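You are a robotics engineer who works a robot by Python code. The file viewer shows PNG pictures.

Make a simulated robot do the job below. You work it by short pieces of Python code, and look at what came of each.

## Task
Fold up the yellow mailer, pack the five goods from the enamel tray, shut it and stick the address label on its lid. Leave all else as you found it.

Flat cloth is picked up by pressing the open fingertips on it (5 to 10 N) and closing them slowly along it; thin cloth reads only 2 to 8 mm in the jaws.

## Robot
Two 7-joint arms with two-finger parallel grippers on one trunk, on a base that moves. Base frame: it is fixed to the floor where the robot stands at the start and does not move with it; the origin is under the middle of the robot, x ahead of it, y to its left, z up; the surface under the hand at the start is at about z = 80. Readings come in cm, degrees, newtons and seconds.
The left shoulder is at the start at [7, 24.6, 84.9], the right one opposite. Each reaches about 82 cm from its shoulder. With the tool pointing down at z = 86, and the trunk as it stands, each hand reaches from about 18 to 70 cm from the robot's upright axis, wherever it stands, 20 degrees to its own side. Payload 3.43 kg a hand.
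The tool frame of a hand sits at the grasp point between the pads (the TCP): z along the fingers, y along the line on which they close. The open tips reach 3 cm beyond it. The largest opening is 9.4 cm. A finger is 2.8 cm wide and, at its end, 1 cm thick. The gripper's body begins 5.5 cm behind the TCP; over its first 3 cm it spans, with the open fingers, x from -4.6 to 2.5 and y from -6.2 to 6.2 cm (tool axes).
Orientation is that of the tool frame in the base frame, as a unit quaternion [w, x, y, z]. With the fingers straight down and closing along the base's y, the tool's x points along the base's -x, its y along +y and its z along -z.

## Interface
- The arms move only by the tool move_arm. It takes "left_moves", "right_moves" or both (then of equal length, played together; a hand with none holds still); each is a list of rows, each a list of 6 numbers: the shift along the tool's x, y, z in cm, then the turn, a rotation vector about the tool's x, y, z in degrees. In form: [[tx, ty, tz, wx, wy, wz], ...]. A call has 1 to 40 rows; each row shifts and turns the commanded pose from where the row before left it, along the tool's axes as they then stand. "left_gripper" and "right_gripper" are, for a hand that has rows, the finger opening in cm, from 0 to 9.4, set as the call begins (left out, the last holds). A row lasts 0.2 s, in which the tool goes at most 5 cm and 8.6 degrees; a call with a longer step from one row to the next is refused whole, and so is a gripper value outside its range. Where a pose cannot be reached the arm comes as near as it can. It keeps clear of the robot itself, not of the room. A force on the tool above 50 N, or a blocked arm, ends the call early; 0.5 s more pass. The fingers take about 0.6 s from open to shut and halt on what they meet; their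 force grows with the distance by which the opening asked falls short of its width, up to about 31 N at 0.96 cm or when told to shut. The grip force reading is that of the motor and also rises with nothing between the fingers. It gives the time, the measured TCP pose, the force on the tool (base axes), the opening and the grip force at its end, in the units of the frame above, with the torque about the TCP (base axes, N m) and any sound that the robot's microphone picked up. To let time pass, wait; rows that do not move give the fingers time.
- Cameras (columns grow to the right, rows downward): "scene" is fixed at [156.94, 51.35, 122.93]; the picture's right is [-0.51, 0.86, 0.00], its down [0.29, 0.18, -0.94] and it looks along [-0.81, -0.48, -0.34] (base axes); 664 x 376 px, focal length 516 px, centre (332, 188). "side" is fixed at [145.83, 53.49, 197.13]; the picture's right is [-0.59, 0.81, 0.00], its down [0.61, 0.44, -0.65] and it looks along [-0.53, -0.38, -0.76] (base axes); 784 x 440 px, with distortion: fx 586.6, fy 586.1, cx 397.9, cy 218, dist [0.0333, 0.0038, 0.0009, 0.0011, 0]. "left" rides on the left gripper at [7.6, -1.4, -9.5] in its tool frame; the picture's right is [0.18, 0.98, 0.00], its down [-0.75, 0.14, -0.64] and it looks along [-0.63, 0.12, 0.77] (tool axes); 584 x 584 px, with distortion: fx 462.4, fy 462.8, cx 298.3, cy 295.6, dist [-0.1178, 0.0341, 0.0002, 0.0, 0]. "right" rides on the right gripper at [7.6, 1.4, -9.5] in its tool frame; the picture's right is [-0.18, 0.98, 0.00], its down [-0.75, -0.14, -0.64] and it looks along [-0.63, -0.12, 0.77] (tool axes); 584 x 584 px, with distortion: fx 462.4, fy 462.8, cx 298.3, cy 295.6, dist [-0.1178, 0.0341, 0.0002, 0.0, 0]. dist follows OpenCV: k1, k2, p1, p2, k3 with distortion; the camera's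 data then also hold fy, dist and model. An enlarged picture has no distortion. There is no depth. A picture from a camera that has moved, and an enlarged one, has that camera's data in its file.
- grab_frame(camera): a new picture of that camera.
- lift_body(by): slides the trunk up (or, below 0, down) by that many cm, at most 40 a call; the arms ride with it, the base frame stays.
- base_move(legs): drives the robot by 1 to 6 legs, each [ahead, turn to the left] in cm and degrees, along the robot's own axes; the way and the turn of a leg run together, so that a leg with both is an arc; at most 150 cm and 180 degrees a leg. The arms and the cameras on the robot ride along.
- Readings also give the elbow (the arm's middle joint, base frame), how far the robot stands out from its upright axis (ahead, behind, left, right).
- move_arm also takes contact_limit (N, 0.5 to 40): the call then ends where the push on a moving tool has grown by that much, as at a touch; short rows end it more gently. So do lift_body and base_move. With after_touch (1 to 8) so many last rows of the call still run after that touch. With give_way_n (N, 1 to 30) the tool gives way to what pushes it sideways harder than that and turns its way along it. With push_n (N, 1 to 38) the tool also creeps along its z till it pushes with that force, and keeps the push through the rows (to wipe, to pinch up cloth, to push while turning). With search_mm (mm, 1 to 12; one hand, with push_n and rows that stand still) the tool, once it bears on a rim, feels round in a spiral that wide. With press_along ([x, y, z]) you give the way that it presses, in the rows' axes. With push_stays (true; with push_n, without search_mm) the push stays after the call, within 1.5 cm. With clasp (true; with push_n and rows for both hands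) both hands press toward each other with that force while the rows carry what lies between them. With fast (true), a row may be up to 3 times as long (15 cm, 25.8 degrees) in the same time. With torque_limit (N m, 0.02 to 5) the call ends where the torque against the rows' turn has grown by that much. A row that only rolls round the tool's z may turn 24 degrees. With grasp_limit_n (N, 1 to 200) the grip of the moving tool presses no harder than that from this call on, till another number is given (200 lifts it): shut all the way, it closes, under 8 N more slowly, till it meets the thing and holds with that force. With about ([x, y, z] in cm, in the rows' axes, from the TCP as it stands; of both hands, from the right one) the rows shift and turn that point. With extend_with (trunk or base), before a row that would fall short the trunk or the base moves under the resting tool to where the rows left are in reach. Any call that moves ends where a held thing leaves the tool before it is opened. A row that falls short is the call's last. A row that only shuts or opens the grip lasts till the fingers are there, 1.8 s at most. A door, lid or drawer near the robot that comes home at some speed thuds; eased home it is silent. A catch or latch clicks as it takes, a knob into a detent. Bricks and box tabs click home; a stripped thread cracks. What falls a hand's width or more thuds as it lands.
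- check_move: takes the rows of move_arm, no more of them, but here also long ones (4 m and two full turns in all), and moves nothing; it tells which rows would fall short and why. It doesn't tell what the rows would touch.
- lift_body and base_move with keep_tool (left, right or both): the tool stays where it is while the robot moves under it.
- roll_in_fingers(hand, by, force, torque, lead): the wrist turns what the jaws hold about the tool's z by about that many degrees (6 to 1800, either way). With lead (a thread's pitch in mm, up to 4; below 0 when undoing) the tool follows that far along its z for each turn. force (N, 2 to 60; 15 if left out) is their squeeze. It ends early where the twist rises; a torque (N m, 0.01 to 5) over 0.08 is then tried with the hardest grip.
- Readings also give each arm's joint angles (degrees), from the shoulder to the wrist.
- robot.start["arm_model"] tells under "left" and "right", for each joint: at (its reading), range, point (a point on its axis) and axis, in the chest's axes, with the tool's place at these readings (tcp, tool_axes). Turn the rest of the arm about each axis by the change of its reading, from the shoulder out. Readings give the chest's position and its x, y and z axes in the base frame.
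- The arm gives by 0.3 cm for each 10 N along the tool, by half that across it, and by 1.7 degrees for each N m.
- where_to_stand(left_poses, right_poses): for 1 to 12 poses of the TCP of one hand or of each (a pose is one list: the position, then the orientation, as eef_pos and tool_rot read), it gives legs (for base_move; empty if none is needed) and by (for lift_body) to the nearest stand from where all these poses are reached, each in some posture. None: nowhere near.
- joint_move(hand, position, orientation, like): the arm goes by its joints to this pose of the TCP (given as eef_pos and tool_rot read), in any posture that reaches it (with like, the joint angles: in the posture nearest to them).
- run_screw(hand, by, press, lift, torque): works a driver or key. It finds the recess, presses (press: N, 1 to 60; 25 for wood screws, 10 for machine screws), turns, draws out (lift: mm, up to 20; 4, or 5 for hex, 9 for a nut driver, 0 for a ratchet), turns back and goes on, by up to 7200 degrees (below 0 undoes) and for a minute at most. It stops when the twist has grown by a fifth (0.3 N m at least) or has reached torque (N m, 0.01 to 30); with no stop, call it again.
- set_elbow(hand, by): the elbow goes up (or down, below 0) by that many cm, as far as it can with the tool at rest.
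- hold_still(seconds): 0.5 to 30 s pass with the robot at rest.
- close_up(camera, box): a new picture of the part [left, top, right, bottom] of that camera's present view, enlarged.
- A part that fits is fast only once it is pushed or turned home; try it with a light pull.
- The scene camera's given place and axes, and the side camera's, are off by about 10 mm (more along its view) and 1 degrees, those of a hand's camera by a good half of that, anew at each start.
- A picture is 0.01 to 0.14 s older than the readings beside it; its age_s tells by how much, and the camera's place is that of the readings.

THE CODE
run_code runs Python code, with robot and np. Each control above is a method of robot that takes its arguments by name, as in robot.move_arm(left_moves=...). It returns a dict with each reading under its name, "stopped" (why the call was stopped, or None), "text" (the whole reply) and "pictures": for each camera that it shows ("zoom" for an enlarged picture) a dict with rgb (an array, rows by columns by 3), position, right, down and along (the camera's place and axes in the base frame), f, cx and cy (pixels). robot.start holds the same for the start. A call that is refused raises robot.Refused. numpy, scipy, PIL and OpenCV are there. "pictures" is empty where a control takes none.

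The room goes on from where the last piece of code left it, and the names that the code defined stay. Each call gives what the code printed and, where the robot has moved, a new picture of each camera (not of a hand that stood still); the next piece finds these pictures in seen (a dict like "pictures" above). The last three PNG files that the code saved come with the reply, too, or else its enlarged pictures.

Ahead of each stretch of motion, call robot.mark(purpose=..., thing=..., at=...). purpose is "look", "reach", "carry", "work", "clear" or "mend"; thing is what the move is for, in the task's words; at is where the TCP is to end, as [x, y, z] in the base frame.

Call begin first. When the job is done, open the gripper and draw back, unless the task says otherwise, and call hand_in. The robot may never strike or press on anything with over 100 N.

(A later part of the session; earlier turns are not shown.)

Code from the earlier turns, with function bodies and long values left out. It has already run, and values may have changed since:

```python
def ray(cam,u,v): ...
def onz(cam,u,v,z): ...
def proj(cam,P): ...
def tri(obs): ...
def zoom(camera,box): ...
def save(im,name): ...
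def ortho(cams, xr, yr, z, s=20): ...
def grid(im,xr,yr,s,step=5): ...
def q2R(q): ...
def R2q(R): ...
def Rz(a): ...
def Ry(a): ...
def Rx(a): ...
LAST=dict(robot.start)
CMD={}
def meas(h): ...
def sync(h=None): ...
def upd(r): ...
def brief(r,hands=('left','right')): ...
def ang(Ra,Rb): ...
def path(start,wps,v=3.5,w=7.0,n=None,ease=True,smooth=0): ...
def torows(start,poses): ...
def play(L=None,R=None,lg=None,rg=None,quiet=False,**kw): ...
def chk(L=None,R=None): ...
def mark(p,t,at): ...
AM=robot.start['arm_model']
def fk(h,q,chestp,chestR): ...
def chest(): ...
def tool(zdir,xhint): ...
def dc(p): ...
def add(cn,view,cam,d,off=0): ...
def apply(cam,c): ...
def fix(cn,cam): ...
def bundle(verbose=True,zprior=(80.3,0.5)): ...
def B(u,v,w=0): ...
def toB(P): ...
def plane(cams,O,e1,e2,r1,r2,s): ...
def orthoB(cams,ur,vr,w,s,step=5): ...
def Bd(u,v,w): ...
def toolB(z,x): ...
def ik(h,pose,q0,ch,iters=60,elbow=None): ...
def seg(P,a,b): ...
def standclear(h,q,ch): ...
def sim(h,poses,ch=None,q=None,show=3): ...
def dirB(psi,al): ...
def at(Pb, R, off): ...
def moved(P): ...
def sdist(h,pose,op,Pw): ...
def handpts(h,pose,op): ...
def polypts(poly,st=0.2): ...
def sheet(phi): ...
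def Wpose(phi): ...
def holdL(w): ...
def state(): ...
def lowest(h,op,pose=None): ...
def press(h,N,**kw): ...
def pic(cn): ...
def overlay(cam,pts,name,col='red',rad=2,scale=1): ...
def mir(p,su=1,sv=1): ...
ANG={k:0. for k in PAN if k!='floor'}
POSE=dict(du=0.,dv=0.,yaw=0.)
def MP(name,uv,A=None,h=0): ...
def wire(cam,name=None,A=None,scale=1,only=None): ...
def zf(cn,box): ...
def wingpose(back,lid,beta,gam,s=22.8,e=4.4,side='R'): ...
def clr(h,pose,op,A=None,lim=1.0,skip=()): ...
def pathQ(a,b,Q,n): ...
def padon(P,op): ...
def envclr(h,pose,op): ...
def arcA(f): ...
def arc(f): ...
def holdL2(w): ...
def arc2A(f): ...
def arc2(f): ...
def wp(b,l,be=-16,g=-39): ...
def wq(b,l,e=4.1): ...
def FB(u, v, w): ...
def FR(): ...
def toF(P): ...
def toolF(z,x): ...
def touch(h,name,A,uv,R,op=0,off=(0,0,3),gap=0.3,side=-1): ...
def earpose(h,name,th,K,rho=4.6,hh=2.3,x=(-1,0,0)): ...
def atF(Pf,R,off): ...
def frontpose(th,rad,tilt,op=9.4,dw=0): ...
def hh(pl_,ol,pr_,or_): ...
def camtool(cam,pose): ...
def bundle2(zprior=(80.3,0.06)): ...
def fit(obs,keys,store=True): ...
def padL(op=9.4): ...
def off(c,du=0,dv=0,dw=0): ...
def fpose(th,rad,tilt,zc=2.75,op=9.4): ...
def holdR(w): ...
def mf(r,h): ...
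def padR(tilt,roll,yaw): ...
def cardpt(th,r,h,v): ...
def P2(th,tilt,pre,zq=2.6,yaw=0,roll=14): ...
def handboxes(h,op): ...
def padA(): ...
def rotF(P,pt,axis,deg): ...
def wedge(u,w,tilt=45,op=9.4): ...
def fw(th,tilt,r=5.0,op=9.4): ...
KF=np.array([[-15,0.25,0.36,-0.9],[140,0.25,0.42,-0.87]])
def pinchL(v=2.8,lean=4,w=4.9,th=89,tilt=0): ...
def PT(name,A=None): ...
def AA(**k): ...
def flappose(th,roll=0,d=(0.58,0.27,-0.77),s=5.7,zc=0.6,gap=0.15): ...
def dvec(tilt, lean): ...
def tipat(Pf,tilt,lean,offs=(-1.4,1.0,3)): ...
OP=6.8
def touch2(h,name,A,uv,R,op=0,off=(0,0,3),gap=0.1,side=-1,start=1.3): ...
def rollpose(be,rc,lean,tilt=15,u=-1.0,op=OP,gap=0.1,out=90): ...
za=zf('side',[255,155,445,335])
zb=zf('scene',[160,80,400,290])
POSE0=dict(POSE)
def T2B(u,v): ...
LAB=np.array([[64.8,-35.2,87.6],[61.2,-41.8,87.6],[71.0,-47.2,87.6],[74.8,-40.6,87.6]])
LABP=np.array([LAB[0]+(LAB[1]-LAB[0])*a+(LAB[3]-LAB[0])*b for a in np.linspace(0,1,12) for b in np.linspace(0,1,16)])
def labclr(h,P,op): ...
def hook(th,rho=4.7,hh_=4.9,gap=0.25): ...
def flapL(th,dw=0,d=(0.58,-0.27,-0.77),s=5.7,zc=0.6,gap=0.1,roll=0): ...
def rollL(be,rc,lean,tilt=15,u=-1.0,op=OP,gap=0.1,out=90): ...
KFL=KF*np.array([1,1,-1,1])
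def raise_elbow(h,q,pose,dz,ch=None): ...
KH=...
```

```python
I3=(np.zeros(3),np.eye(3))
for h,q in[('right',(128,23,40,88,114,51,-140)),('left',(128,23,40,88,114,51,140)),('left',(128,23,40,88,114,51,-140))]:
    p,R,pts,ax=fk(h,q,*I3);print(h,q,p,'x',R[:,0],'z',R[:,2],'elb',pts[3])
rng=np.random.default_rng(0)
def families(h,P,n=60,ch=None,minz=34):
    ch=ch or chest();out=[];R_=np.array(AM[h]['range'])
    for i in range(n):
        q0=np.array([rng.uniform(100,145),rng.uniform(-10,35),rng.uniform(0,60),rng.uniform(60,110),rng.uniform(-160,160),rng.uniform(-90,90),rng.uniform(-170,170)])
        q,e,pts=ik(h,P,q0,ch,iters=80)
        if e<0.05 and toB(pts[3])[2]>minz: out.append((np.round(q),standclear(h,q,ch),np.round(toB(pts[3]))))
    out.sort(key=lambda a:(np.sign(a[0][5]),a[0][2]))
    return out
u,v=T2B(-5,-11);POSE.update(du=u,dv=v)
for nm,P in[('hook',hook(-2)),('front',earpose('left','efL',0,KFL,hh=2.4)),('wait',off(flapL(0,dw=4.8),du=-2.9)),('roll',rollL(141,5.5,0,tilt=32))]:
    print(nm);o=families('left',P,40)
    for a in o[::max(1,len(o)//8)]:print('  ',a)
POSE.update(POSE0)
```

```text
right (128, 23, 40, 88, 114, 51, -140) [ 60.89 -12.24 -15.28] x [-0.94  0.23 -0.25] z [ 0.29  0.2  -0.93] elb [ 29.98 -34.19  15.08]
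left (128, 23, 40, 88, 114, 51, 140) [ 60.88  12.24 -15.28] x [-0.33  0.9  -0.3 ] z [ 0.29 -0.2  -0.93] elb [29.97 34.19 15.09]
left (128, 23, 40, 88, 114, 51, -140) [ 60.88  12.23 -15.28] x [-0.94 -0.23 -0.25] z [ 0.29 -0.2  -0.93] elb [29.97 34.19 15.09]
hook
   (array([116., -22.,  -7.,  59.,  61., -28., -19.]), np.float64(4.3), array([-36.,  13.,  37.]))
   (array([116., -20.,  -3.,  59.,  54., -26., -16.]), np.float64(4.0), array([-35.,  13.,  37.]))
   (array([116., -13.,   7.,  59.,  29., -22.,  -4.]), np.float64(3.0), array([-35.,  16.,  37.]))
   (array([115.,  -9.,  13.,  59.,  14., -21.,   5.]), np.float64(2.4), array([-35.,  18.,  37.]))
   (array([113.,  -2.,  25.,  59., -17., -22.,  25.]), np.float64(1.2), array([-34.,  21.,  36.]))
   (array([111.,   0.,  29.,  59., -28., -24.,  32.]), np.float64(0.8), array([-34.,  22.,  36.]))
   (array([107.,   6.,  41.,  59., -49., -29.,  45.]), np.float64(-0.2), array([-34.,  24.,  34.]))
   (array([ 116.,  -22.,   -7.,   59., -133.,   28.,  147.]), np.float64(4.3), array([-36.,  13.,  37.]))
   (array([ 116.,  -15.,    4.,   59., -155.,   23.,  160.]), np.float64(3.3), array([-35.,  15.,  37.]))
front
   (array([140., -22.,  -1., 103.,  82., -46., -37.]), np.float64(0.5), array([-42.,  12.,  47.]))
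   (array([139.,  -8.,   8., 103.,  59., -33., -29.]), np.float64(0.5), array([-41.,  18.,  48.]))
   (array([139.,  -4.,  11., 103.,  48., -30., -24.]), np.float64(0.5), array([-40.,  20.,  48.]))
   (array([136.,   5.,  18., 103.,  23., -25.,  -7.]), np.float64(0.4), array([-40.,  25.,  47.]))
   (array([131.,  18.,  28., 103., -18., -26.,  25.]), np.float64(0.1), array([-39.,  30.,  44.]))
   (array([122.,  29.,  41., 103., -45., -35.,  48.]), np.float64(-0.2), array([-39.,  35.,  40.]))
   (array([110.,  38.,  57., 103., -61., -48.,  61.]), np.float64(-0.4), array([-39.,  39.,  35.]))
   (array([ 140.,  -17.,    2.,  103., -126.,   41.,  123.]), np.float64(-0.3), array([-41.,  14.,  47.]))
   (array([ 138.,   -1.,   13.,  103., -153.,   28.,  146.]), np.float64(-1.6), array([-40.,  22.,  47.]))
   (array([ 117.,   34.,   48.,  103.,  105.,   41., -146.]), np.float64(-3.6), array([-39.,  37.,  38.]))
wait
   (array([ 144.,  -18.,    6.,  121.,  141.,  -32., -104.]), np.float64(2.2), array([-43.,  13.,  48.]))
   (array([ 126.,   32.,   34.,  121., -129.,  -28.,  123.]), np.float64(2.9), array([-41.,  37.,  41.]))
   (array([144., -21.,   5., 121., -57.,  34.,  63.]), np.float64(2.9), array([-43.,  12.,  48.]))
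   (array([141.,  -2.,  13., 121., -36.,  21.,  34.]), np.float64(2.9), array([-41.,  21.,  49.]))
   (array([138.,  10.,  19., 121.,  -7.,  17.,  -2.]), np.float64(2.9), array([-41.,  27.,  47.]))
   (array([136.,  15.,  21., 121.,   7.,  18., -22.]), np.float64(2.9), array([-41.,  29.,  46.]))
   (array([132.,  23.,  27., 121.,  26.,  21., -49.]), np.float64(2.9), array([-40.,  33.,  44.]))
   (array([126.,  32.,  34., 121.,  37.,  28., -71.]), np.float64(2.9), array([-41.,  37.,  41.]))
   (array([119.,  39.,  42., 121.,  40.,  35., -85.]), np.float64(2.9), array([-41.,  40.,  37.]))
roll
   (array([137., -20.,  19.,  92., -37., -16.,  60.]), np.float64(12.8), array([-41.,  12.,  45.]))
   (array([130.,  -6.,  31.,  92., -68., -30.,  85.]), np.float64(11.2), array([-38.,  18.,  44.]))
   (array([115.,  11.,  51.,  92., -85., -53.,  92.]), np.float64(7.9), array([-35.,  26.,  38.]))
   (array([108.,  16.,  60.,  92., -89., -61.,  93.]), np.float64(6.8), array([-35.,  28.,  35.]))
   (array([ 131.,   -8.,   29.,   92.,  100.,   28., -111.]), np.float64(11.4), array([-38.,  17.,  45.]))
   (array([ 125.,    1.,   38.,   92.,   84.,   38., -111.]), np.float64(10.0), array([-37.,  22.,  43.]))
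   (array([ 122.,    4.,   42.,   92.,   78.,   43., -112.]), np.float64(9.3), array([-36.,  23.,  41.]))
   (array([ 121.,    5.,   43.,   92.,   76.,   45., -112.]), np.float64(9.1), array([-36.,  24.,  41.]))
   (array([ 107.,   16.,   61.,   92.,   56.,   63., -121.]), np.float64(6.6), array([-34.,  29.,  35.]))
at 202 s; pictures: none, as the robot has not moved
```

```python
XF=(1,0,0)
KH=np.array([[-5,0.58,-0.2,-0.79],[30,0.52,-0.24,-0.82],[60,0.45,-0.3,-0.84],[90,0.40,-0.33,-0.86],[135,0.38,-0.30,-0.88]])
def hook(th,rho=4.9,hh_=4.9,gap=0.25):
    d=[np.interp(th,KH[:,0],KH[:,i]) for i in(1,2,3)]
    return touch2('left','ebL',AA(ebL=th),(7.3+hh_,11+rho),toolF(d,XF),0,off=(0,0,1.6),gap=gap,start=4)
def flapL(th,dw=0,d=(0.62,-0.27,-0.74),s=5.7,zc=0.6,gap=0.1,roll=0):
    return touch2('left','outL',AA(outL=th,dw=dw,roll=-roll,piv=-11.4),(-7.45,11.25+s),toolF(d,XF),0,off=(1.4,1.0,zc),gap=gap,start=1)
def rollL(be,rc,lean,tilt=22,u=-1.0,op=OP,gap=0.1,out=90):
    return touch2('left','inL',AA(outL=out,spL=be/2,inL=be/2),(u,18.85+rc),toolF(dvec(tilt,-lean),XF),op,off=(0,op/2+0.5,3),gap=gap)
def fear(th,d=(0.22,-0.33,-0.92),rho=4.6,hh_=2.6,gap=0.25):
    return touch2('left','efL',AA(efL=th),(-7.3-hh_,11+rho),toolF(d,XF),0,off=(0,0,3),gap=gap,start=4)
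for tu,tv in[(-5,-11),(-3,-11)]:
    u,v=T2B(tu,tv);POSE.update(du=u,dv=v,yaw=POSE0['yaw']);print('=====',tu,tv,round(u,1),round(v,1))
    A1=dict(ebL=87);A2=dict(ebL=87,efL=87)
    seqs=[(off(hook(-2),dw=4,du=-1),0,{}),(hook(-2),0,dict(ebL=-2)),(hook(45),0,dict(ebL=45)),(hook(90),0,dict(ebL=90)),(hook(133),0,dict(ebL=133)),(off(fear(0),dw=5.5),0,A1),(fear(0),0,A1),(fear(70),0,dict(efL=70,**A1)),(fear(133),0,dict(efL=133,**A1)),(off(flapL(0,dw=4.9),du=-2.9),0,dict(dw=4.9,**A2)),(flapL(60),0,dict(outL=60,**A2)),(flapL(78),0,dict(outL=78,**A2)),(flapL(89),0,dict(outL=89,**A2)),(rollL(50,4.6,12),OP,dict(outL=90,spL=25,inL=25,**A2)),(rollL(90,4.8,4),OP,dict(outL=90,spL=45,inL=45,**A2)),(rollL(141,5.5,0),OP,dict(outL=90,spL=70,inL=71,**A2))]
    q=LAST['left_joint angles'];P=CMD['left']
    for Q,op,a in seqs:
        q=sim('left',path(P,[Q]),q=q,show=99);P=Q
        if tu==-5:print('       ',toF(Q[0]),clr('left',Q,op,AA(**a),lim=1.6),envclr('left',Q,op))
    POSE.update(POSE0)
```

```text
===== -5 -11 -7.1 -9.8
13 [101.  17.  67.  64.  83.  48.  33.] err 0.00 stand -1.5 elb [-34.  29.  32.] wr [-7. 10. 25.] d 56.1
        [ 8.92 16.11 10.14] {'wingL': ('fp2', -0.55)} tab 6.8(fm0) disp 28.6(body)
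1 [95. 14. 67. 58. 83. 44. 31.] err 0.00 stand -2.1 elb [-33.  28.  29.] wr [-6. 10. 21.] d 57.4
        [ 9.92 16.11  6.14] {'lid': ('body', 1.38), 'ebL': ('fp2', 0.26), 'wingL': ('body', -0.06)} tab 2.8(fm0) disp 28.1(body)
1 [98. 23. 67. 72. 86. 47. 32.] err 0.00 stand -3.2 elb [-35.  32.  31.] wr [-9. 12. 22.] d 54.0
        [ 5.11 16.69  6.46] {'ebL': ('fp1', 0.25)} tab 3.1(fm0) disp 28.7(body)
1 [99. 23. 69. 76. 88. 51. 32.] err 0.00 stand -1.4 elb [-35.  32.  31.] wr [-10.  10.  23.] d 52.8
        [ 2.03 13.37  6.67] {'ebL': ('fp0', 0.25)} tab 3.3(fm0) disp 26.1(body)
1 [100.  17.  68.  74.  87.  53.  35.] err 0.00 stand 1.4 elb [-34.  29.  32.] wr [-11.   6.  23.] d 53.4
        [1.76 9.87 6.72] {'ebL': ('fp0', 0.25), 'wingL': ('cam', 1.47)} tab 3.4(fm0) disp 22.5(body)
4 [111.  40.  66. 102.  91.  63.  31.] err 0.00 stand -1.2 elb [-40.  39.  35.] wr [-18.  14.  28.] d 44.1
        [-9.57 16.59 11.  ] {} tab 7.7(fm0) disp 32.0(fp0)
1 [105.  39.  64. 101.  88.  57.  34.] err 0.00 stand -3.1 elb [-39.  39.  33.] wr [-18.  14.  23.] d 44.4
        [-9.57 16.59  5.5 ] {'efL': ('fm0', 0.15)} tab 2.2(fm0) disp 30.7(body)
1 [101.  29.  66.  86.  93.  59.  27.] err 0.00 stand -1.5 elb [-36.  35.  32.] wr [-13.  12.  23.] d 49.9
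        [-4.13 14.91  5.5 ] {'efL': ('fp0', 0.26)} tab 2.2(fm0) disp 28.2(body)
1 [100.  22.  67.  81.  92.  59.  30.] err 0.00 stand 1.0 elb [-35.  31.  32.] wr [-13.   8.  23.] d 51.4
        [-3.15 10.4   5.5 ] {'efL': ('fp2', 0.26)} tab 2.2(fm0) disp 23.7(body)
4 [107.  48.  55. 122.  33.  44.  86.] err 0.00 stand 3.1 elb [-42.  42.  32.] wr [-28.  15.  18.] d 35.7
        [-11.82  17.75   4.  ] {} tab 0.7(fm0) disp 33.1(body)
1 [105.  40.  57. 115.  36.  43.  87.] err 0.00 stand 3.1 elb [-40.  40.  32.] wr [-25.  13.  18.] d 38.6
        [-8.92 15.41  4.08] {'outL': ('fp1', 0.1), 'spL': ('fp1', 1.1), 'inL': ('fp1', 1.5)} tab 0.8(fm0) disp 29.9(body)
0 [106.  38.  58. 115.  37.  45.  88.] err 0.00 stand 4.7 elb [-39.  39.  33.] wr [-26.  11.  19.] d 38.7
        [-8.92 13.78  4.9 ] {'front': ('fp0', 0.94), 'efL': ('fp0', 0.94), 'outL': ('fp1', 0.11), 'spL': ('fp1', 1.02), 'inL': ('fp1', 1.43)} tab 1.6(fm0) disp 28.5(body)
0 [106.  37.  59. 115.  37.  46.  88.] err 0.01 stand 5.1 elb [-39.  38.  33.] wr [-26.  11.  19.] d 38.7
        [-8.92 13.24  5.12] {'front': ('fp0', 0.41), 'efL': ('fp0', 0.41), 'outL': ('fp0', 0.1), 'spL': ('fp1', 1.22), 'inL': ('fp2', 1.51)} tab 1.8(fm0) disp 28.0(body)
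4 [114.  23.  63.  87.  88.  60.  37.] err 0.00 stand 4.8 elb [-36.  32.  38.] wr [-14.   7.  30.] d 49.6
        [-2.1  12.38 13.1 ] {'inL': ('fp0', 0.11)} tab 9.0(fm0) disp 24.1(fp0)
1 [114.  14.  59.  84.  84.  63.  41.] err 0.00 stand 7.2 elb [-35.  27.  38.] wr [-15.   3.  28.] d 50.5
        [-2.12 10.09 10.7 ] {'inL': ('fp0', 0.11)} tab 7.2(fm0) disp 21.8(fp2)
1 [111.  10.  55.  83.  80.  61.  45.] err 0.00 stand 6.8 elb [-34.  26.  37.] wr [-15.   2.  24.] d 50.9
        [-2.12 10.44  6.34] {'inL': ('fp0', 0.1)} tab 3.1(fp0) disp 21.3(body)
===== -3 -11 -5.1 -10.2
13 [98. 13. 69. 55. 85. 49. 26.] err 0.00 stand -1.5 elb [-33.  27.  31.] wr [-5. 10. 25.] d 58.1
1 [92. 10. 69. 48. 86. 46. 24.] err 0.00 stand -1.6 elb [-33.  25.  28.] wr [-4. 10. 21.] d 59.4
1 [96. 20. 69. 64. 88. 49. 26.] err 0.00 stand -3.3 elb [-34.  30.  30.] wr [-7. 12. 22.] d 56.0
1 [97. 20. 70. 69. 90. 53. 27.] err 0.00 stand -1.7 elb [-34.  30.  30.] wr [-9. 10. 23.] d 54.8
1 [98. 14. 69. 67. 89. 55. 30.] err 0.00 stand 1.1 elb [-33.  28.  31.] wr [-9.  6. 23.] d 55.4
4 [109.  37.  68.  96.  91.  65.  28.] err 0.00 stand -1.0 elb [-39.  38.  35.] wr [-16.  14.  28.] d 46.1
1 [103.  36.  66.  96.  89.  58.  31.] err 0.00 stand -1.9 elb [-38.  38.  32.] wr [-16.  14.  23.] d 46.3
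1 [100.  26.  68.  79.  93.  61.  23.] err 0.00 stand -2.1 elb [-35.  33.  31.] wr [-11.  12.  23.] d 51.9
1 [99. 19. 69. 74. 93. 61. 26.] err 0.00 stand 0.6 elb [-34.  30.  31.] wr [-11.   7.  23.] d 53.4
4 [105.  45.  56. 118.  36.  42.  84.] err 0.00 stand 1.7 elb [-41.  42.  32.] wr [-26.  15.  18.] d 37.6
1 [104.  38.  58. 111.  40.  42.  84.] err 0.00 stand 2.2 elb [-39.  39.  32.] wr [-23.  12.  18.] d 40.6
0 [104.  36.  59. 110.  40.  44.  85.] err 0.00 stand 3.7 elb [-38.  38.  33.] wr [-24.  11.  19.] d 40.6
0 [104.  35.  60. 110.  40.  44.  85.] err 0.01 stand 4.1 elb [-38.  38.  33.] wr [-24.  10.  19.] d 40.7
4 [111.  20.  64.  80.  90.  61.  33.] err 0.00 stand 4.3 elb [-36.  30.  37.] wr [-12.   7.  30.] d 51.6
1 [112.  11.  60.  77.  85.  64.  37.] err 0.00 stand 6.7 elb [-35.  26.  37.] wr [-13.   2.  28.] d 52.5
1 [109.   8.  56.  76.  81.  62.  41.] err 0.00 stand 6.3 elb [-34.  25.  36.] wr [-13.   1.  24.] d 52.9
at 202 s; pictures: none, as the robot has not moved
```

```python
KH=np.array([[-5,0.56,-0.32,-0.77],[30,0.50,-0.32,-0.80],[60,0.44,-0.33,-0.84],[90,0.40,-0.33,-0.86],[135,0.36,-0.30,-0.88]])
def hook(th,rho=5.0,hh_=4.8,gap=0.25):
    d=[np.interp(th,KH[:,0],KH[:,i]) for i in(1,2,3)]
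    return touch2('left','ebL',AA(ebL=th),(7.3+hh_,11+rho),toolF(d,XF),0,off=(0,0,1.6),gap=gap,start=4)
u,v=T2B(-5,-14.5);POSEU=dict(du=u,dv=v,yaw=POSE0['yaw'],dw=9.5)
POSE.update(POSEU)
A1=dict(ebL=87);A2=dict(ebL=87,efL=87)
H0=atF((-0.3,-10.95,2.6),toolF(dvec(20,0),(-1,0,0)),(0,0,3))
print(envclr('right',H0,1.3),labclr('right',H0,1.3));sim('right',path(CMD['right'],[H0]),show=9)
seqs=[(off(hook(-2),dv=3.8,du=-3,dw=1),0,{}),(off(hook(-2),dv=3.6,du=0.5),0,{}),(hook(-2),0,dict(ebL=-2)),(hook(20),0,dict(ebL=20)),(hook(45),0,dict(ebL=45)),(hook(90),0,dict(ebL=90)),(hook(133),0,dict(ebL=133)),(off(fear(0),dw=5.5),0,A1),(off(fear(0),dv=3.5),0,A1),(fear(0),0,A1),(fear(70),0,dict(efL=70,**A1)),(fear(133),0,dict(efL=133,**A1)),(off(flapL(0,dw=9.5),du=-2.9),0,A2)]
q=LAST['left_joint angles'];P=CMD['left']
for Q,op,a in seqs:
    q=sim('left',path(P,[Q]),q=q,show=99);P=Q
    print('       ',toF(Q[0]),clr('left',Q,op,AA(**a),lim=1.6))
POSE.clear();POSE.update(POSE0)
```

```text
tab 11.7(fp0) disp 4.2(fm0) ('fm0', 4.6)
6 [ 147.   27.   23.  105.  106.   52. -140.] err 0.00 stand 36.2 elb [-42. -39.  49.] wr [-17. -23.  33.] d 42.9
13 [105.  25.  72.  72.  88.  52.  30.] err 0.00 stand 0.6 elb [-36.  33.  34.] wr [-9. 13. 31.] d 53.9
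        [ 6.81 20.2   7.01] {'ebL': ('fp0', 0.2)}
1 [101.  18.  74.  59.  92.  53.  21.] err 0.00 stand -0.4 elb [-34.  30.  32.] wr [-5. 13. 30.] d 57.4
        [10.31 20.    6.01] {'ebL': ('fp1', 1.52), 'wingL': ('body', 0.2)}
1 [101.  15.  73.  60.  90.  52.  27.] err 0.00 stand 1.0 elb [-34.  28.  33.] wr [-6.  9. 30.] d 57.1
        [ 9.81 16.4   6.01] {'ebL': ('fp2', 0.26), 'wingL': ('body', 0.01)}
0 [103.  19.  73.  66.  90.  54.  28.] err 0.00 stand 1.2 elb [-34.  30.  34.] wr [-7. 10. 31.] d 55.6
        [ 7.63 17.16  6.16] {'ebL': ('fp1', 0.25)}
0 [106.  22.  72.  72.  90.  57.  29.] err 0.00 stand 2.1 elb [-35.  31.  34.] wr [-9. 10. 31.] d 54.0
        [ 5.01 16.8   6.35] {'ebL': ('fp1', 0.25)}
1 [108.  20.  72.  76.  91.  61.  32.] err 0.00 stand 4.6 elb [-35.  30.  36.] wr [-11.   7.  32.] d 52.8
        [ 1.92 13.35  6.58] {'ebL': ('fp0', 0.25)}
1 [108.  13.  72.  71.  91.  64.  32.] err 0.00 stand 6.8 elb [-34.  27.  36.] wr [-11.   3.  33.] d 54.2
        [1.75 9.76 6.63] {'ebL': ('fp0', 0.26), 'wingL': ('cam', 1.24)}
4 [119.  35.  72.  99.  95.  74.  31.] err 0.00 stand 5.4 elb [-40.  37.  39.] wr [-19.  11.  38.] d 45.3
        [-9.57 16.59 11.  ] {}
1 [114.  40.  68. 102.  92.  68.  29.] err 0.00 stand 2.6 elb [-41.  39.  37.] wr [-19.  14.  32.] d 44.0
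        [-9.57 20.09  5.5 ] {'efL': ('fp0', 0.33)}
0 [114.  36.  69. 101.  92.  67.  34.] err 0.00 stand 4.1 elb [-39.  37.  37.] wr [-19.  11.  32.] d 44.3
        [-9.57 16.59  5.5 ] {'efL': ('fm0', 0.15)}
1 [110.  26.  71.  85.  95.  69.  27.] err 0.00 stand 4.5 elb [-36.  33.  36.] wr [-14.   9.  32.] d 50.0
        [-4.13 14.91  5.5 ] {'efL': ('fp0', 0.26)}
1 [109.  18.  72.  80.  95.  69.  30.] err 0.00 stand 6.5 elb [-35.  29.  36.] wr [-13.   4.  32.] d 51.8
        [-3.15 10.4   5.5 ] {'efL': ('fp2', 0.26)}
4 [114.  42.  56. 124.  40.  48.  88.] err 0.00 stand 5.4 elb [-41.  40.  36.] wr [-29.  12.  23.] d 34.8
        [-11.82  17.75  -0.9 ] {}
at 202 s; pictures: none, as the robot has not moved
```

```python
def hook(th,rho=5.0,gap=0.25):
    hh_=np.interp(th,[0,45],[5.6,4.7])
    d=[np.interp(th,KH[:,0],KH[:,i]) for i in(1,2,3)]
    return touch2('left','ebL',AA(ebL=th),(7.3+hh_,11+rho),toolF(d,XF),0,off=(0,0,1.6),gap=gap,start=4)
def back(P,d): return (P[0]-P[1][:,2]*d,P[1])
POSE.update(POSEU)
HK=hook(-2);PRE=off(back(HK,4.2),dw=0.6)
print(toF(HK[0]),clr('left',HK,0,lim=2),toF(PRE[0]),clr('left',PRE,0,lim=2.5))
seqs=[PRE,HK,hook(20),hook(45),hook(90),hook(133),off(fear(0),dw=5.5),fear(0),fear(70),fear(133),off(flapL(0,dw=9.5),du=-2.9)]
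POSE.clear();POSE.update(POSE0)
seqs2=None
up=off(meas('left'),dw=8)
for dz in(3,4.5):
    q=raise_elbow('left',LAST['left_joint angles'],meas('left'),dz);print('ELB',dz,np.round(q),toB(fk('left',q,*chest())[2][3]))
    P=CMD['left']
    for Q in [up]+seqs:
        q=sim('left',path(P,[Q]),q=q,show=99);P=Q
```

```text
[ 9.3  16.42  6.84] {'ebL': ('fp1', 0.26), 'wingL': ('body', 0.55)} [ 6.98 17.76 10.67] {'ebL': ('fp0', 1.53), 'wingL': ('fp1', 1.14)}
ELB 3 [111.   0.  45.  62. 107.  81. 101.] [-33.87  21.1   36.05]
3 [119.   1.  47.  62. 109.  90.  96.] err 0.00 stand 8.8 elb [-35.  21.  40.] wr [-9.  3. 32.] d 56.6
13 [114.  19.  63.  70. 102.  49.  29.] err 0.00 stand 5.1 elb [-36.  30.  38.] wr [-9. 11. 35.] d 54.6
1 [108.  14.  63.  62. 103.  47.  27.] err 0.00 stand 2.5 elb [-34.  28.  36.] wr [-7.  9. 31.] d 56.7
0 [110.  17.  62.  67. 103.  48.  27.] err 0.00 stand 2.5 elb [-35.  29.  36.] wr [-8. 10. 31.] d 55.5
0 [112.  19.  62.  72. 103.  50.  28.] err 0.00 stand 2.9 elb [-36.  30.  37.] wr [-9. 10. 31.] d 54.0
1 [114.  17.  62.  76. 103.  54.  31.] err 0.00 stand 5.5 elb [-36.  29.  38.] wr [-11.   7.  32.] d 52.8
1 [114.  11.  62.  72. 104.  58.  31.] err 0.00 stand 7.9 elb [-35.  26.  38.] wr [-11.   3.  33.] d 54.1
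4 [127.  32.  61.  99. 106.  67.  29.] err 0.00 stand 5.4 elb [-41.  36.  42.] wr [-19.  11.  38.] d 45.3
1 [123.  32.  59. 101. 104.  59.  33.] err 0.00 stand 4.1 elb [-40.  36.  41.] wr [-19.  11.  32.] d 44.3
1 [117.  23.  61.  85. 107.  63.  26.] err 0.00 stand 5.3 elb [-37.  32.  39.] wr [-14.   9.  32.] d 50.0
1 [116.  15.  62.  80. 107.  63.  28.] err 0.00 stand 7.5 elb [-36.  28.  39.] wr [-13.   4.  32.] d 51.8
4 [127.  34.  43. 124.  41.  37. 103.] err 0.02 stand 5.4 elb [-41.  37.  41.] wr [-29.  12.  23.] d 34.8
ELB 4.5 [115.  -5.  36.  62. 121.  77.  99.] [-34.49  19.06  37.6 ]
3 [123.  -4.  37.  62. 121.  86.  93.] err 0.00 stand 9.9 elb [-36.  19.  41.] wr [-9.  3. 32.] d 56.6
13 [119.  17.  55.  70. 112.  45.  28.] err 0.00 stand 5.6 elb [-36.  29.  40.] wr [-9. 11. 35.] d 54.6
1 [112.  12.  56.  62. 112.  43.  26.] err 0.00 stand 3.2 elb [-35.  27.  37.] wr [-7.  9. 31.] d 56.7
0 [114.  15.  55.  67. 112.  44.  26.] err 0.00 stand 3.1 elb [-35.  28.  38.] wr [-8. 10. 31.] d 55.5
0 [116.  17.  55.  72. 112.  46.  27.] err 0.00 stand 3.5 elb [-36.  29.  39.] wr [-9. 10. 31.] d 54.0
1 [119.  15.  55.  76. 113.  49.  29.] err 0.00 stand 6.2 elb [-36.  28.  40.] wr [-11.   7.  32.] d 52.8
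1 [118.   8.  55.  72. 113.  54.  29.] err 0.00 stand 8.7 elb [-36.  25.  40.] wr [-11.   3.  33.] d 54.1
4 [133.  29.  54.  99. 115.  62.  27.] err 0.00 stand 5.4 elb [-42.  35.  45.] wr [-19.  11.  38.] d 45.3
1 [128.  28.  52. 101. 113.  54.  31.] err 0.00 stand 4.0 elb [-41.  35.  43.] wr [-19.  11.  32.] d 44.3
1 [122.  20.  54.  85. 115.  58.  24.] err 0.00 stand 5.6 elb [-38.  31.  41.] wr [-14.   9.  32.] d 50.0
1 [120.  13.  56.  80. 116.  59.  26.] err 0.00 stand 8.2 elb [-36.  27.  41.] wr [-13.   4.  32.] d 51.8
4 [134.  27.  36. 124.  39.  30. 116.] err 0.00 stand 5.4 elb [-41.  34.  44.] wr [-29.  12.  23.] d 34.8
at 202 s; pictures: none, as the robot has not moved
```

```python
POSE.update(POSEU);PRE=off(back(HK,5.2),dw=0.9);HU=atF((-0.3,-10.97,2.6),toolF(dvec(20,0),(-1,0,0)),(0,0,3))
POSE.clear();POSE.update(POSE0)
H0=atF((-0.3,-10.97,2.6),toolF(dvec(20,0),(-1,0,0)),(0,0,3))
ml=meas('left');up1=off(ml,dw=6.5)
mid=path(up1,[PRE],n=2,ease=False)[0];UP=(up1[0]+np.array([0,0,9.5])+FR()@np.array([-0.5,0.5,0]),mid[1])
Ll=[ml]+path(ml,[up1,UP],v=3,w=7.5,smooth=1)
Rr=path(CMD['right'],[H0],n=5)
for P in Ll: print(toB(P[0]),clr('left',P,3,lim=1.5),hh(P,3,H0,2.6))
print(chk(Ll,Rr))
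q=sim('left',Ll,show=3)
q=raise_elbow('left',q,UP,4);print(np.round(q))
# box carried
L2=path(UP,[PRE],n=13)
R2=[H0]*3+path(H0,[off(H0,dw=3,dv=-1.0),(HU[0]+FR()@np.array([0.6,4,-0.3]),HU[1]),HU],n=10,smooth=2)
for Pl,Pr in zip(L2,R2):
    d=toB(Pr[0])-toB(H0[0]);A_=AA(du=POSE['du']+d[0],dv=POSE['dv']+d[1],dw=d[2])
    print(np.round(d,1),clr('left',Pl,0,A_,lim=2.5),envclr('right',Pr,1.3),labclr('right',Pr,1.3))
sim('left',L2,q=q,show=3)
```

```text
[-9.1   3.83  4.92] {'front': ('fp0', 1.14)} ('body', 2.4)
[-9.1   3.83  6.63] {'front': ('fp0', 1.14)} ('body', 2.5)
[-9.1   3.84  8.98] {'front': ('fp0', 1.14)} ('body', 2.8)
[-9.12  3.86 11.31] {} ('body2', 3.3)
[-9.18  3.93 13.03] {} ('body2', 3.8)
[-9.24  4.01 14.46] {} ('wrist', 4.2)
[-9.31  4.09 15.9 ] {} ('wrist', 4.3)
[-9.38  4.18 17.33] {} ('wrist', 4.6)
[-9.44  4.26 18.77] {} ('wrist', 4.7)
[-9.5   4.33 20.02] {} ('wrist', 4.6)
[-9.55  4.38 20.92] {} ('wrist', 4.6)
every row is in reach
2 [108.   6.  60.  63.  89.  94. 100.] err 0.00 stand 5.4 elb [-34.  24.  35.] wr [-9.  3. 28.] d 56.4
5 [115.  11.  62.  72.  87.  91.  93.] err 0.00 stand 8.2 elb [-35.  26.  39.] wr [-11.   3.  33.] d 54.1
8 [120.  17.  64.  82.  84.  84.  84.] err 0.00 stand 9.5 elb [-37.  29.  41.] wr [-15.   4.  37.] d 51.0
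10 [123.  21.  66.  87.  83.  80.  78.] err 0.00 stand 8.5 elb [-38.  31.  42.] wr [-16.   5.  39.] d 49.6
[133.  15.  52.  87. 101.  69.  78.]
[0. 0. 0.] {} tab 2.2(fp0) disp 10.0(body) ('body', 11.6)
[0. 0. 0.] {} tab 2.2(fp0) disp 10.0(body) ('body', 11.6)
[0. 0. 0.] {} tab 2.2(fp0) disp 10.0(body) ('body', 11.6)
[-0.1 -0.5  1.3] {} tab 3.5(fp0) disp 9.9(body) ('body', 11.4)
[-0.4 -1.3  2.7] {} tab 4.9(fp0) disp 9.7(body) ('body', 11.1)
[-1.  -2.5  4. ] {} tab 6.3(fp0) disp 9.5(body) ('body', 10.7)
[-1.8 -4.   5.2] {} tab 7.4(fp0) disp 9.4(body) ('body', 10.2)
[-2.7 -5.5  6.3] {} tab 8.6(fp0) disp 8.6(fm1) ('body', 10.0)
[-3.5 -7.1  7.4] {} tab 9.7(fp0) disp 7.2(fm0) ('fm0', 9.1)
[-4.3 -8.7  8.4] {'wingL': ('fp0', 2.26)} tab 10.6(fp0) disp 6.0(fm0) ('fm0', 7.7)
[ -5.  -10.4   9. ] {'wingL': ('fp0', 0.89)} tab 11.3(fp0) disp 5.0(fm0) ('fm0', 6.4)
[ -5.5 -12.    9.4] {'wingL': ('fp0', 0.47)} tab 11.6(fp0) disp 4.3(fm0) ('fm0', 5.3)
[ -5.9 -13.3   9.5] {'wingL': ('fp1', 1.26)} tab 11.7(fp0) disp 4.2(fm0) ('fm0', 4.6)
2 [130.  16.  53.  85.  99.  64.  71.] err 0.00 stand 8.1 elb [-39.  29.  45.] wr [-15.   6.  38.] d 50.1
5 [127.  18.  54.  82.  98.  58.  61.] err 0.00 stand 8.3 elb [-39.  30.  44.] wr [-14.   8.  38.] d 51.0
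8 [123.  19.  57.  78.  99.  53.  48.] err 0.00 stand 8.1 elb [-38.  30.  42.] wr [-12.   9.  37.] d 52.2
11 [117.  20.  61.  73. 102.  50.  32.] err 0.00 stand 6.2 elb [-37.  31.  39.] wr [-10.  11.  36.] d 53.8
12 [116.  20.  62.  72. 102.  50.  29.] err 0.02 stand 5.9 elb [-36.  31.  39.] wr [-9. 11. 36.] d 54.2
at 202 s; pictures: scene, side
```

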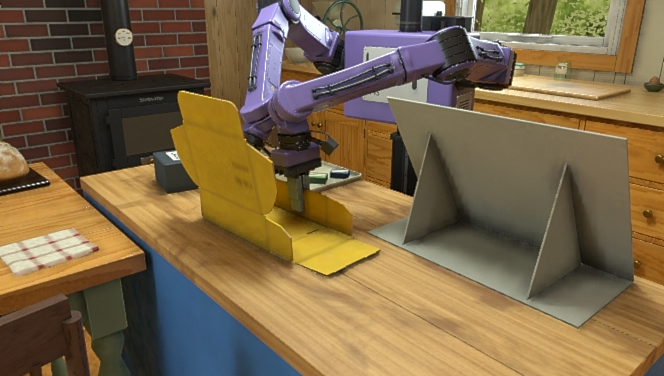

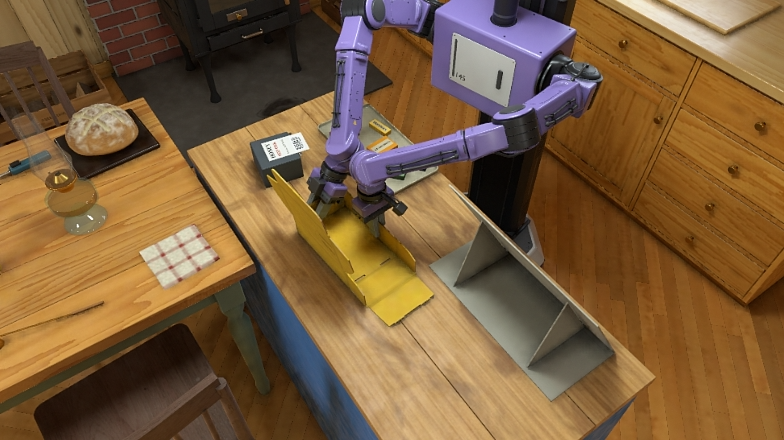

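```python
mark('clear','front wall of the mailer',UP[0])
r=play(L=Ll,R=Rr,lg=3)
r=upd(robot.set_elbow(hand='left',by=4)); brief(r,['left']); state()
print(meas('left')[0]-CMD['left'][0],ang(meas('left')[1],CMD['left'][1]))
za=zf('side',[255,155,445,335]); wire(za,'a.png',scale=1,only=['floor','back','lid','wingL','ebL','efL','front','outL','inL'])
cr=pic('right'); wire(cr,'r.png',only=['outR','spR','inR','front','back','floor'])
```

```text
t=205.4 stop=None
 left p=[73.28, -5.0, 100.71] F=[-0.1, -0.2, 0.1] T=[0.04, 0.0, -0.02] w=2.99 g=0.0
 right p=[76.08, -20.52, 85.48] F=[0.0, -0.4, 0.2] T=[0.0, 0.01, -0.02] w=2.6 g=0.2
 left joints allow a turn about the tool's z of: [250.0, -90.0] | right joints allow a turn about the tool's z of: [320.0, -40.0]
t=206.5 stop=None
 left p=[73.27, -5.03, 100.72] F=[0.0, 0.0, 0.3] T=[-0.02, 0.0, -0.02] w=2.99 g=0.1
left [132.  16.  54.  87.  98.  70.  80.] tcp [-9.67  4.16 20.72] elb [-40.  29.  46.] wr [-16.   5.  39.] stand 8.6 chest z 107.95
right [ 122.    7.   33.   82.  105.   49. -128.] tcp [ -4.62 -10.74   5.47] elb [-33. -28.  41.] wr [-11. -10.  23.] stand 25.6 chest z 107.95
[-0.15 -0.2  -0.2 ] 0.11875024562812557
at 206 s; pictures: scene, right, left, side, a.png, r.png
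```

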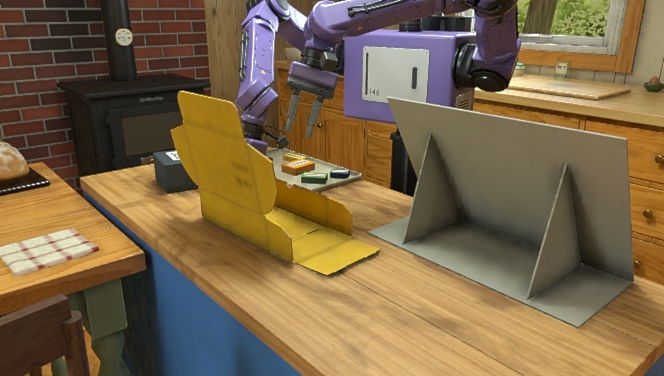

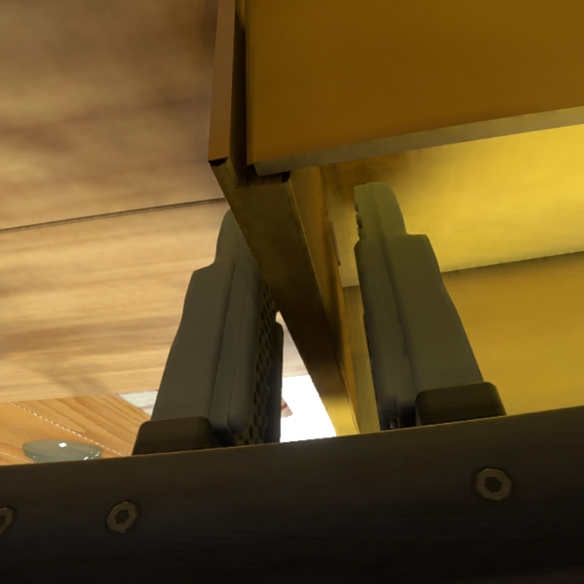

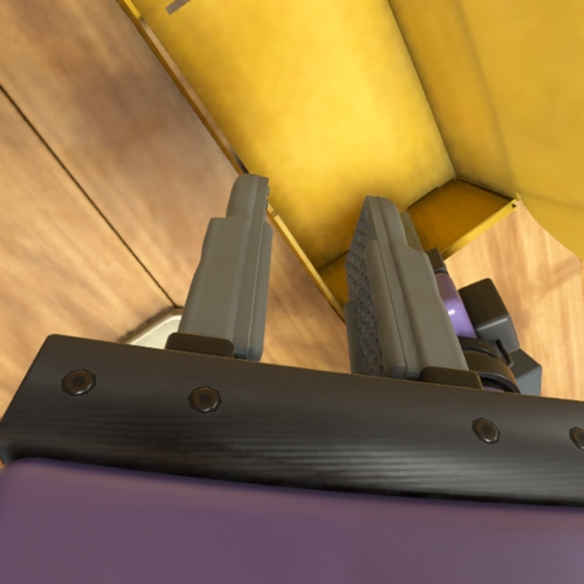

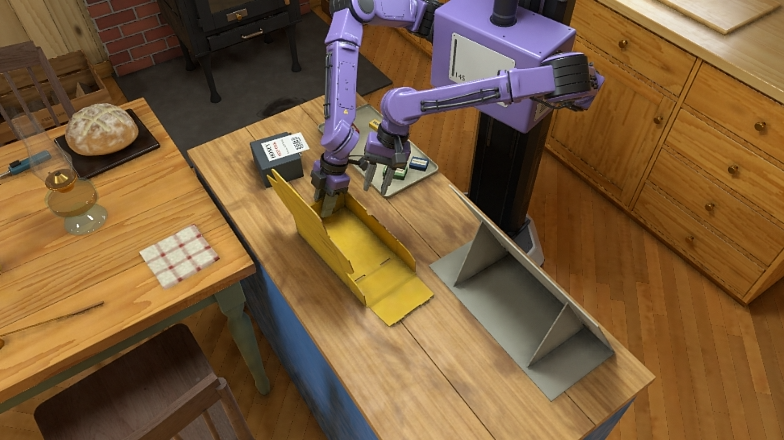

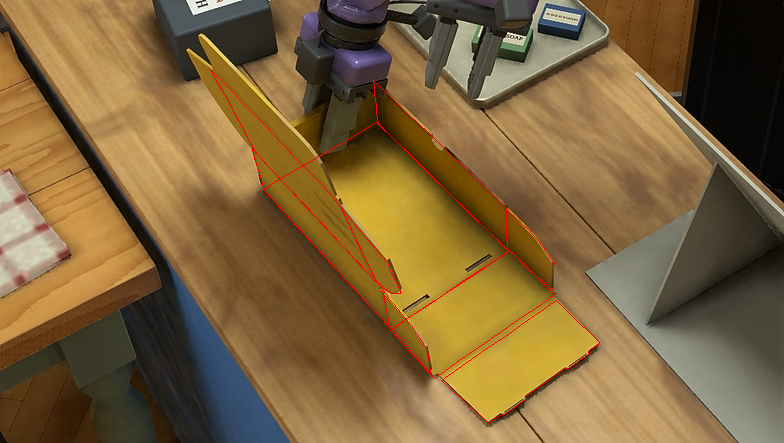

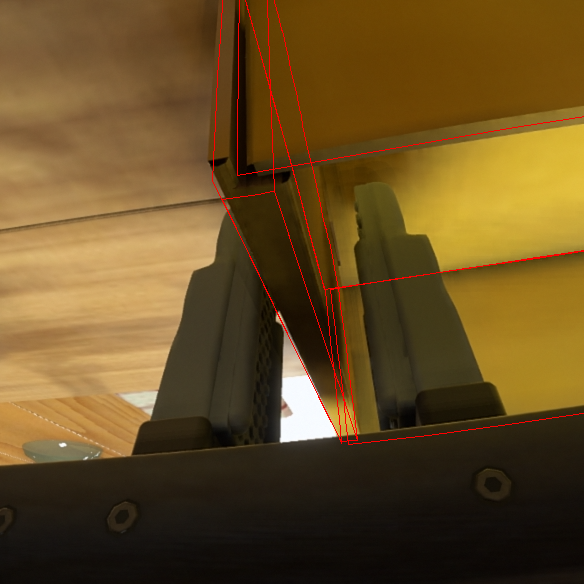

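```python
sync('left')
L2=path(CMD['left'],[off(PRE,du=-3.0,dw=0.6),PRE],n=15,smooth=1)
R2=[H0]*3+path(H0,[off(H0,dw=3,dv=-1.0),(HU[0]+FR()@np.array([0.6,4,-0.3]),HU[1]),HU],n=9,smooth=2);R2+=[HU]*(15-len(R2))
mn=9
for Pl,Pr in zip(L2,R2):
    d=toB(Pr[0])-toB(H0[0]);A_=AA(du=POSE['du']+d[0],dv=POSE['dv']+d[1],dw=d[2])
    c=clr('left',Pl,0,A_,lim=2.5);mn=min([mn]+[v[1] for v in c.values()])
print(mn,chk(L2,R2))
assert mn>1.0
mark('carry','yellow mailer',HU[0])
r=play(L=L2+[L2[-1]]*2,R=R2+[HU]*2,lg=0,rg=0); print(mf(r,'right'))
POSE.update(POSEU);state()
za=zf('side',[235,110,425,290]); wire(za,'a.png',scale=2,only=['floor','back','lid','wingL','ebL','efL','front','outL','inL'])
zb=zf('scene',[130,40,370,250]); wire(zb,'b.png',scale=2,only=['floor','back','lid','wingL','ebL','efL','front','outL','inL'])
cl=pic('left'); wire(cl,'l.png')
```

```text
1.26 every row is in reach
t=210.1 stop=None
 left p=[83.51, -6.67, 101.36] F=[-0.5, 0.1, -0.3] T=[0.0, 0.01, 0.02] w=0.0 g=23.4
 right p=[68.39, -32.89, 94.89] F=[-0.6, -0.6, -1.0] T=[-0.1, 0.03, 0.0] w=1.31 g=30.8
 left joints allow a turn about the tool's z of: [200.0, -160.0] | right joints allow a turn about the tool's z of: [340.0, -30.0]
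[-0.    0.45 -1.04]
left [115.  21.  64.  72. 100.  51.  30.] tcp [ 0.7   4.05 21.36] elb [-36.  31.  39.] wr [-9. 11. 36.] stand 5.8 chest z 107.97
right [ 147.   28.   24.  106.  104.   52. -139.] tcp [-10.39 -24.11  14.89] elb [-42. -39.  48.] wr [-17. -23.  33.] stand 36.2 chest z 107.97
at 210 s; pictures: scene, right, left, side, a.png, b.png, l.png
```

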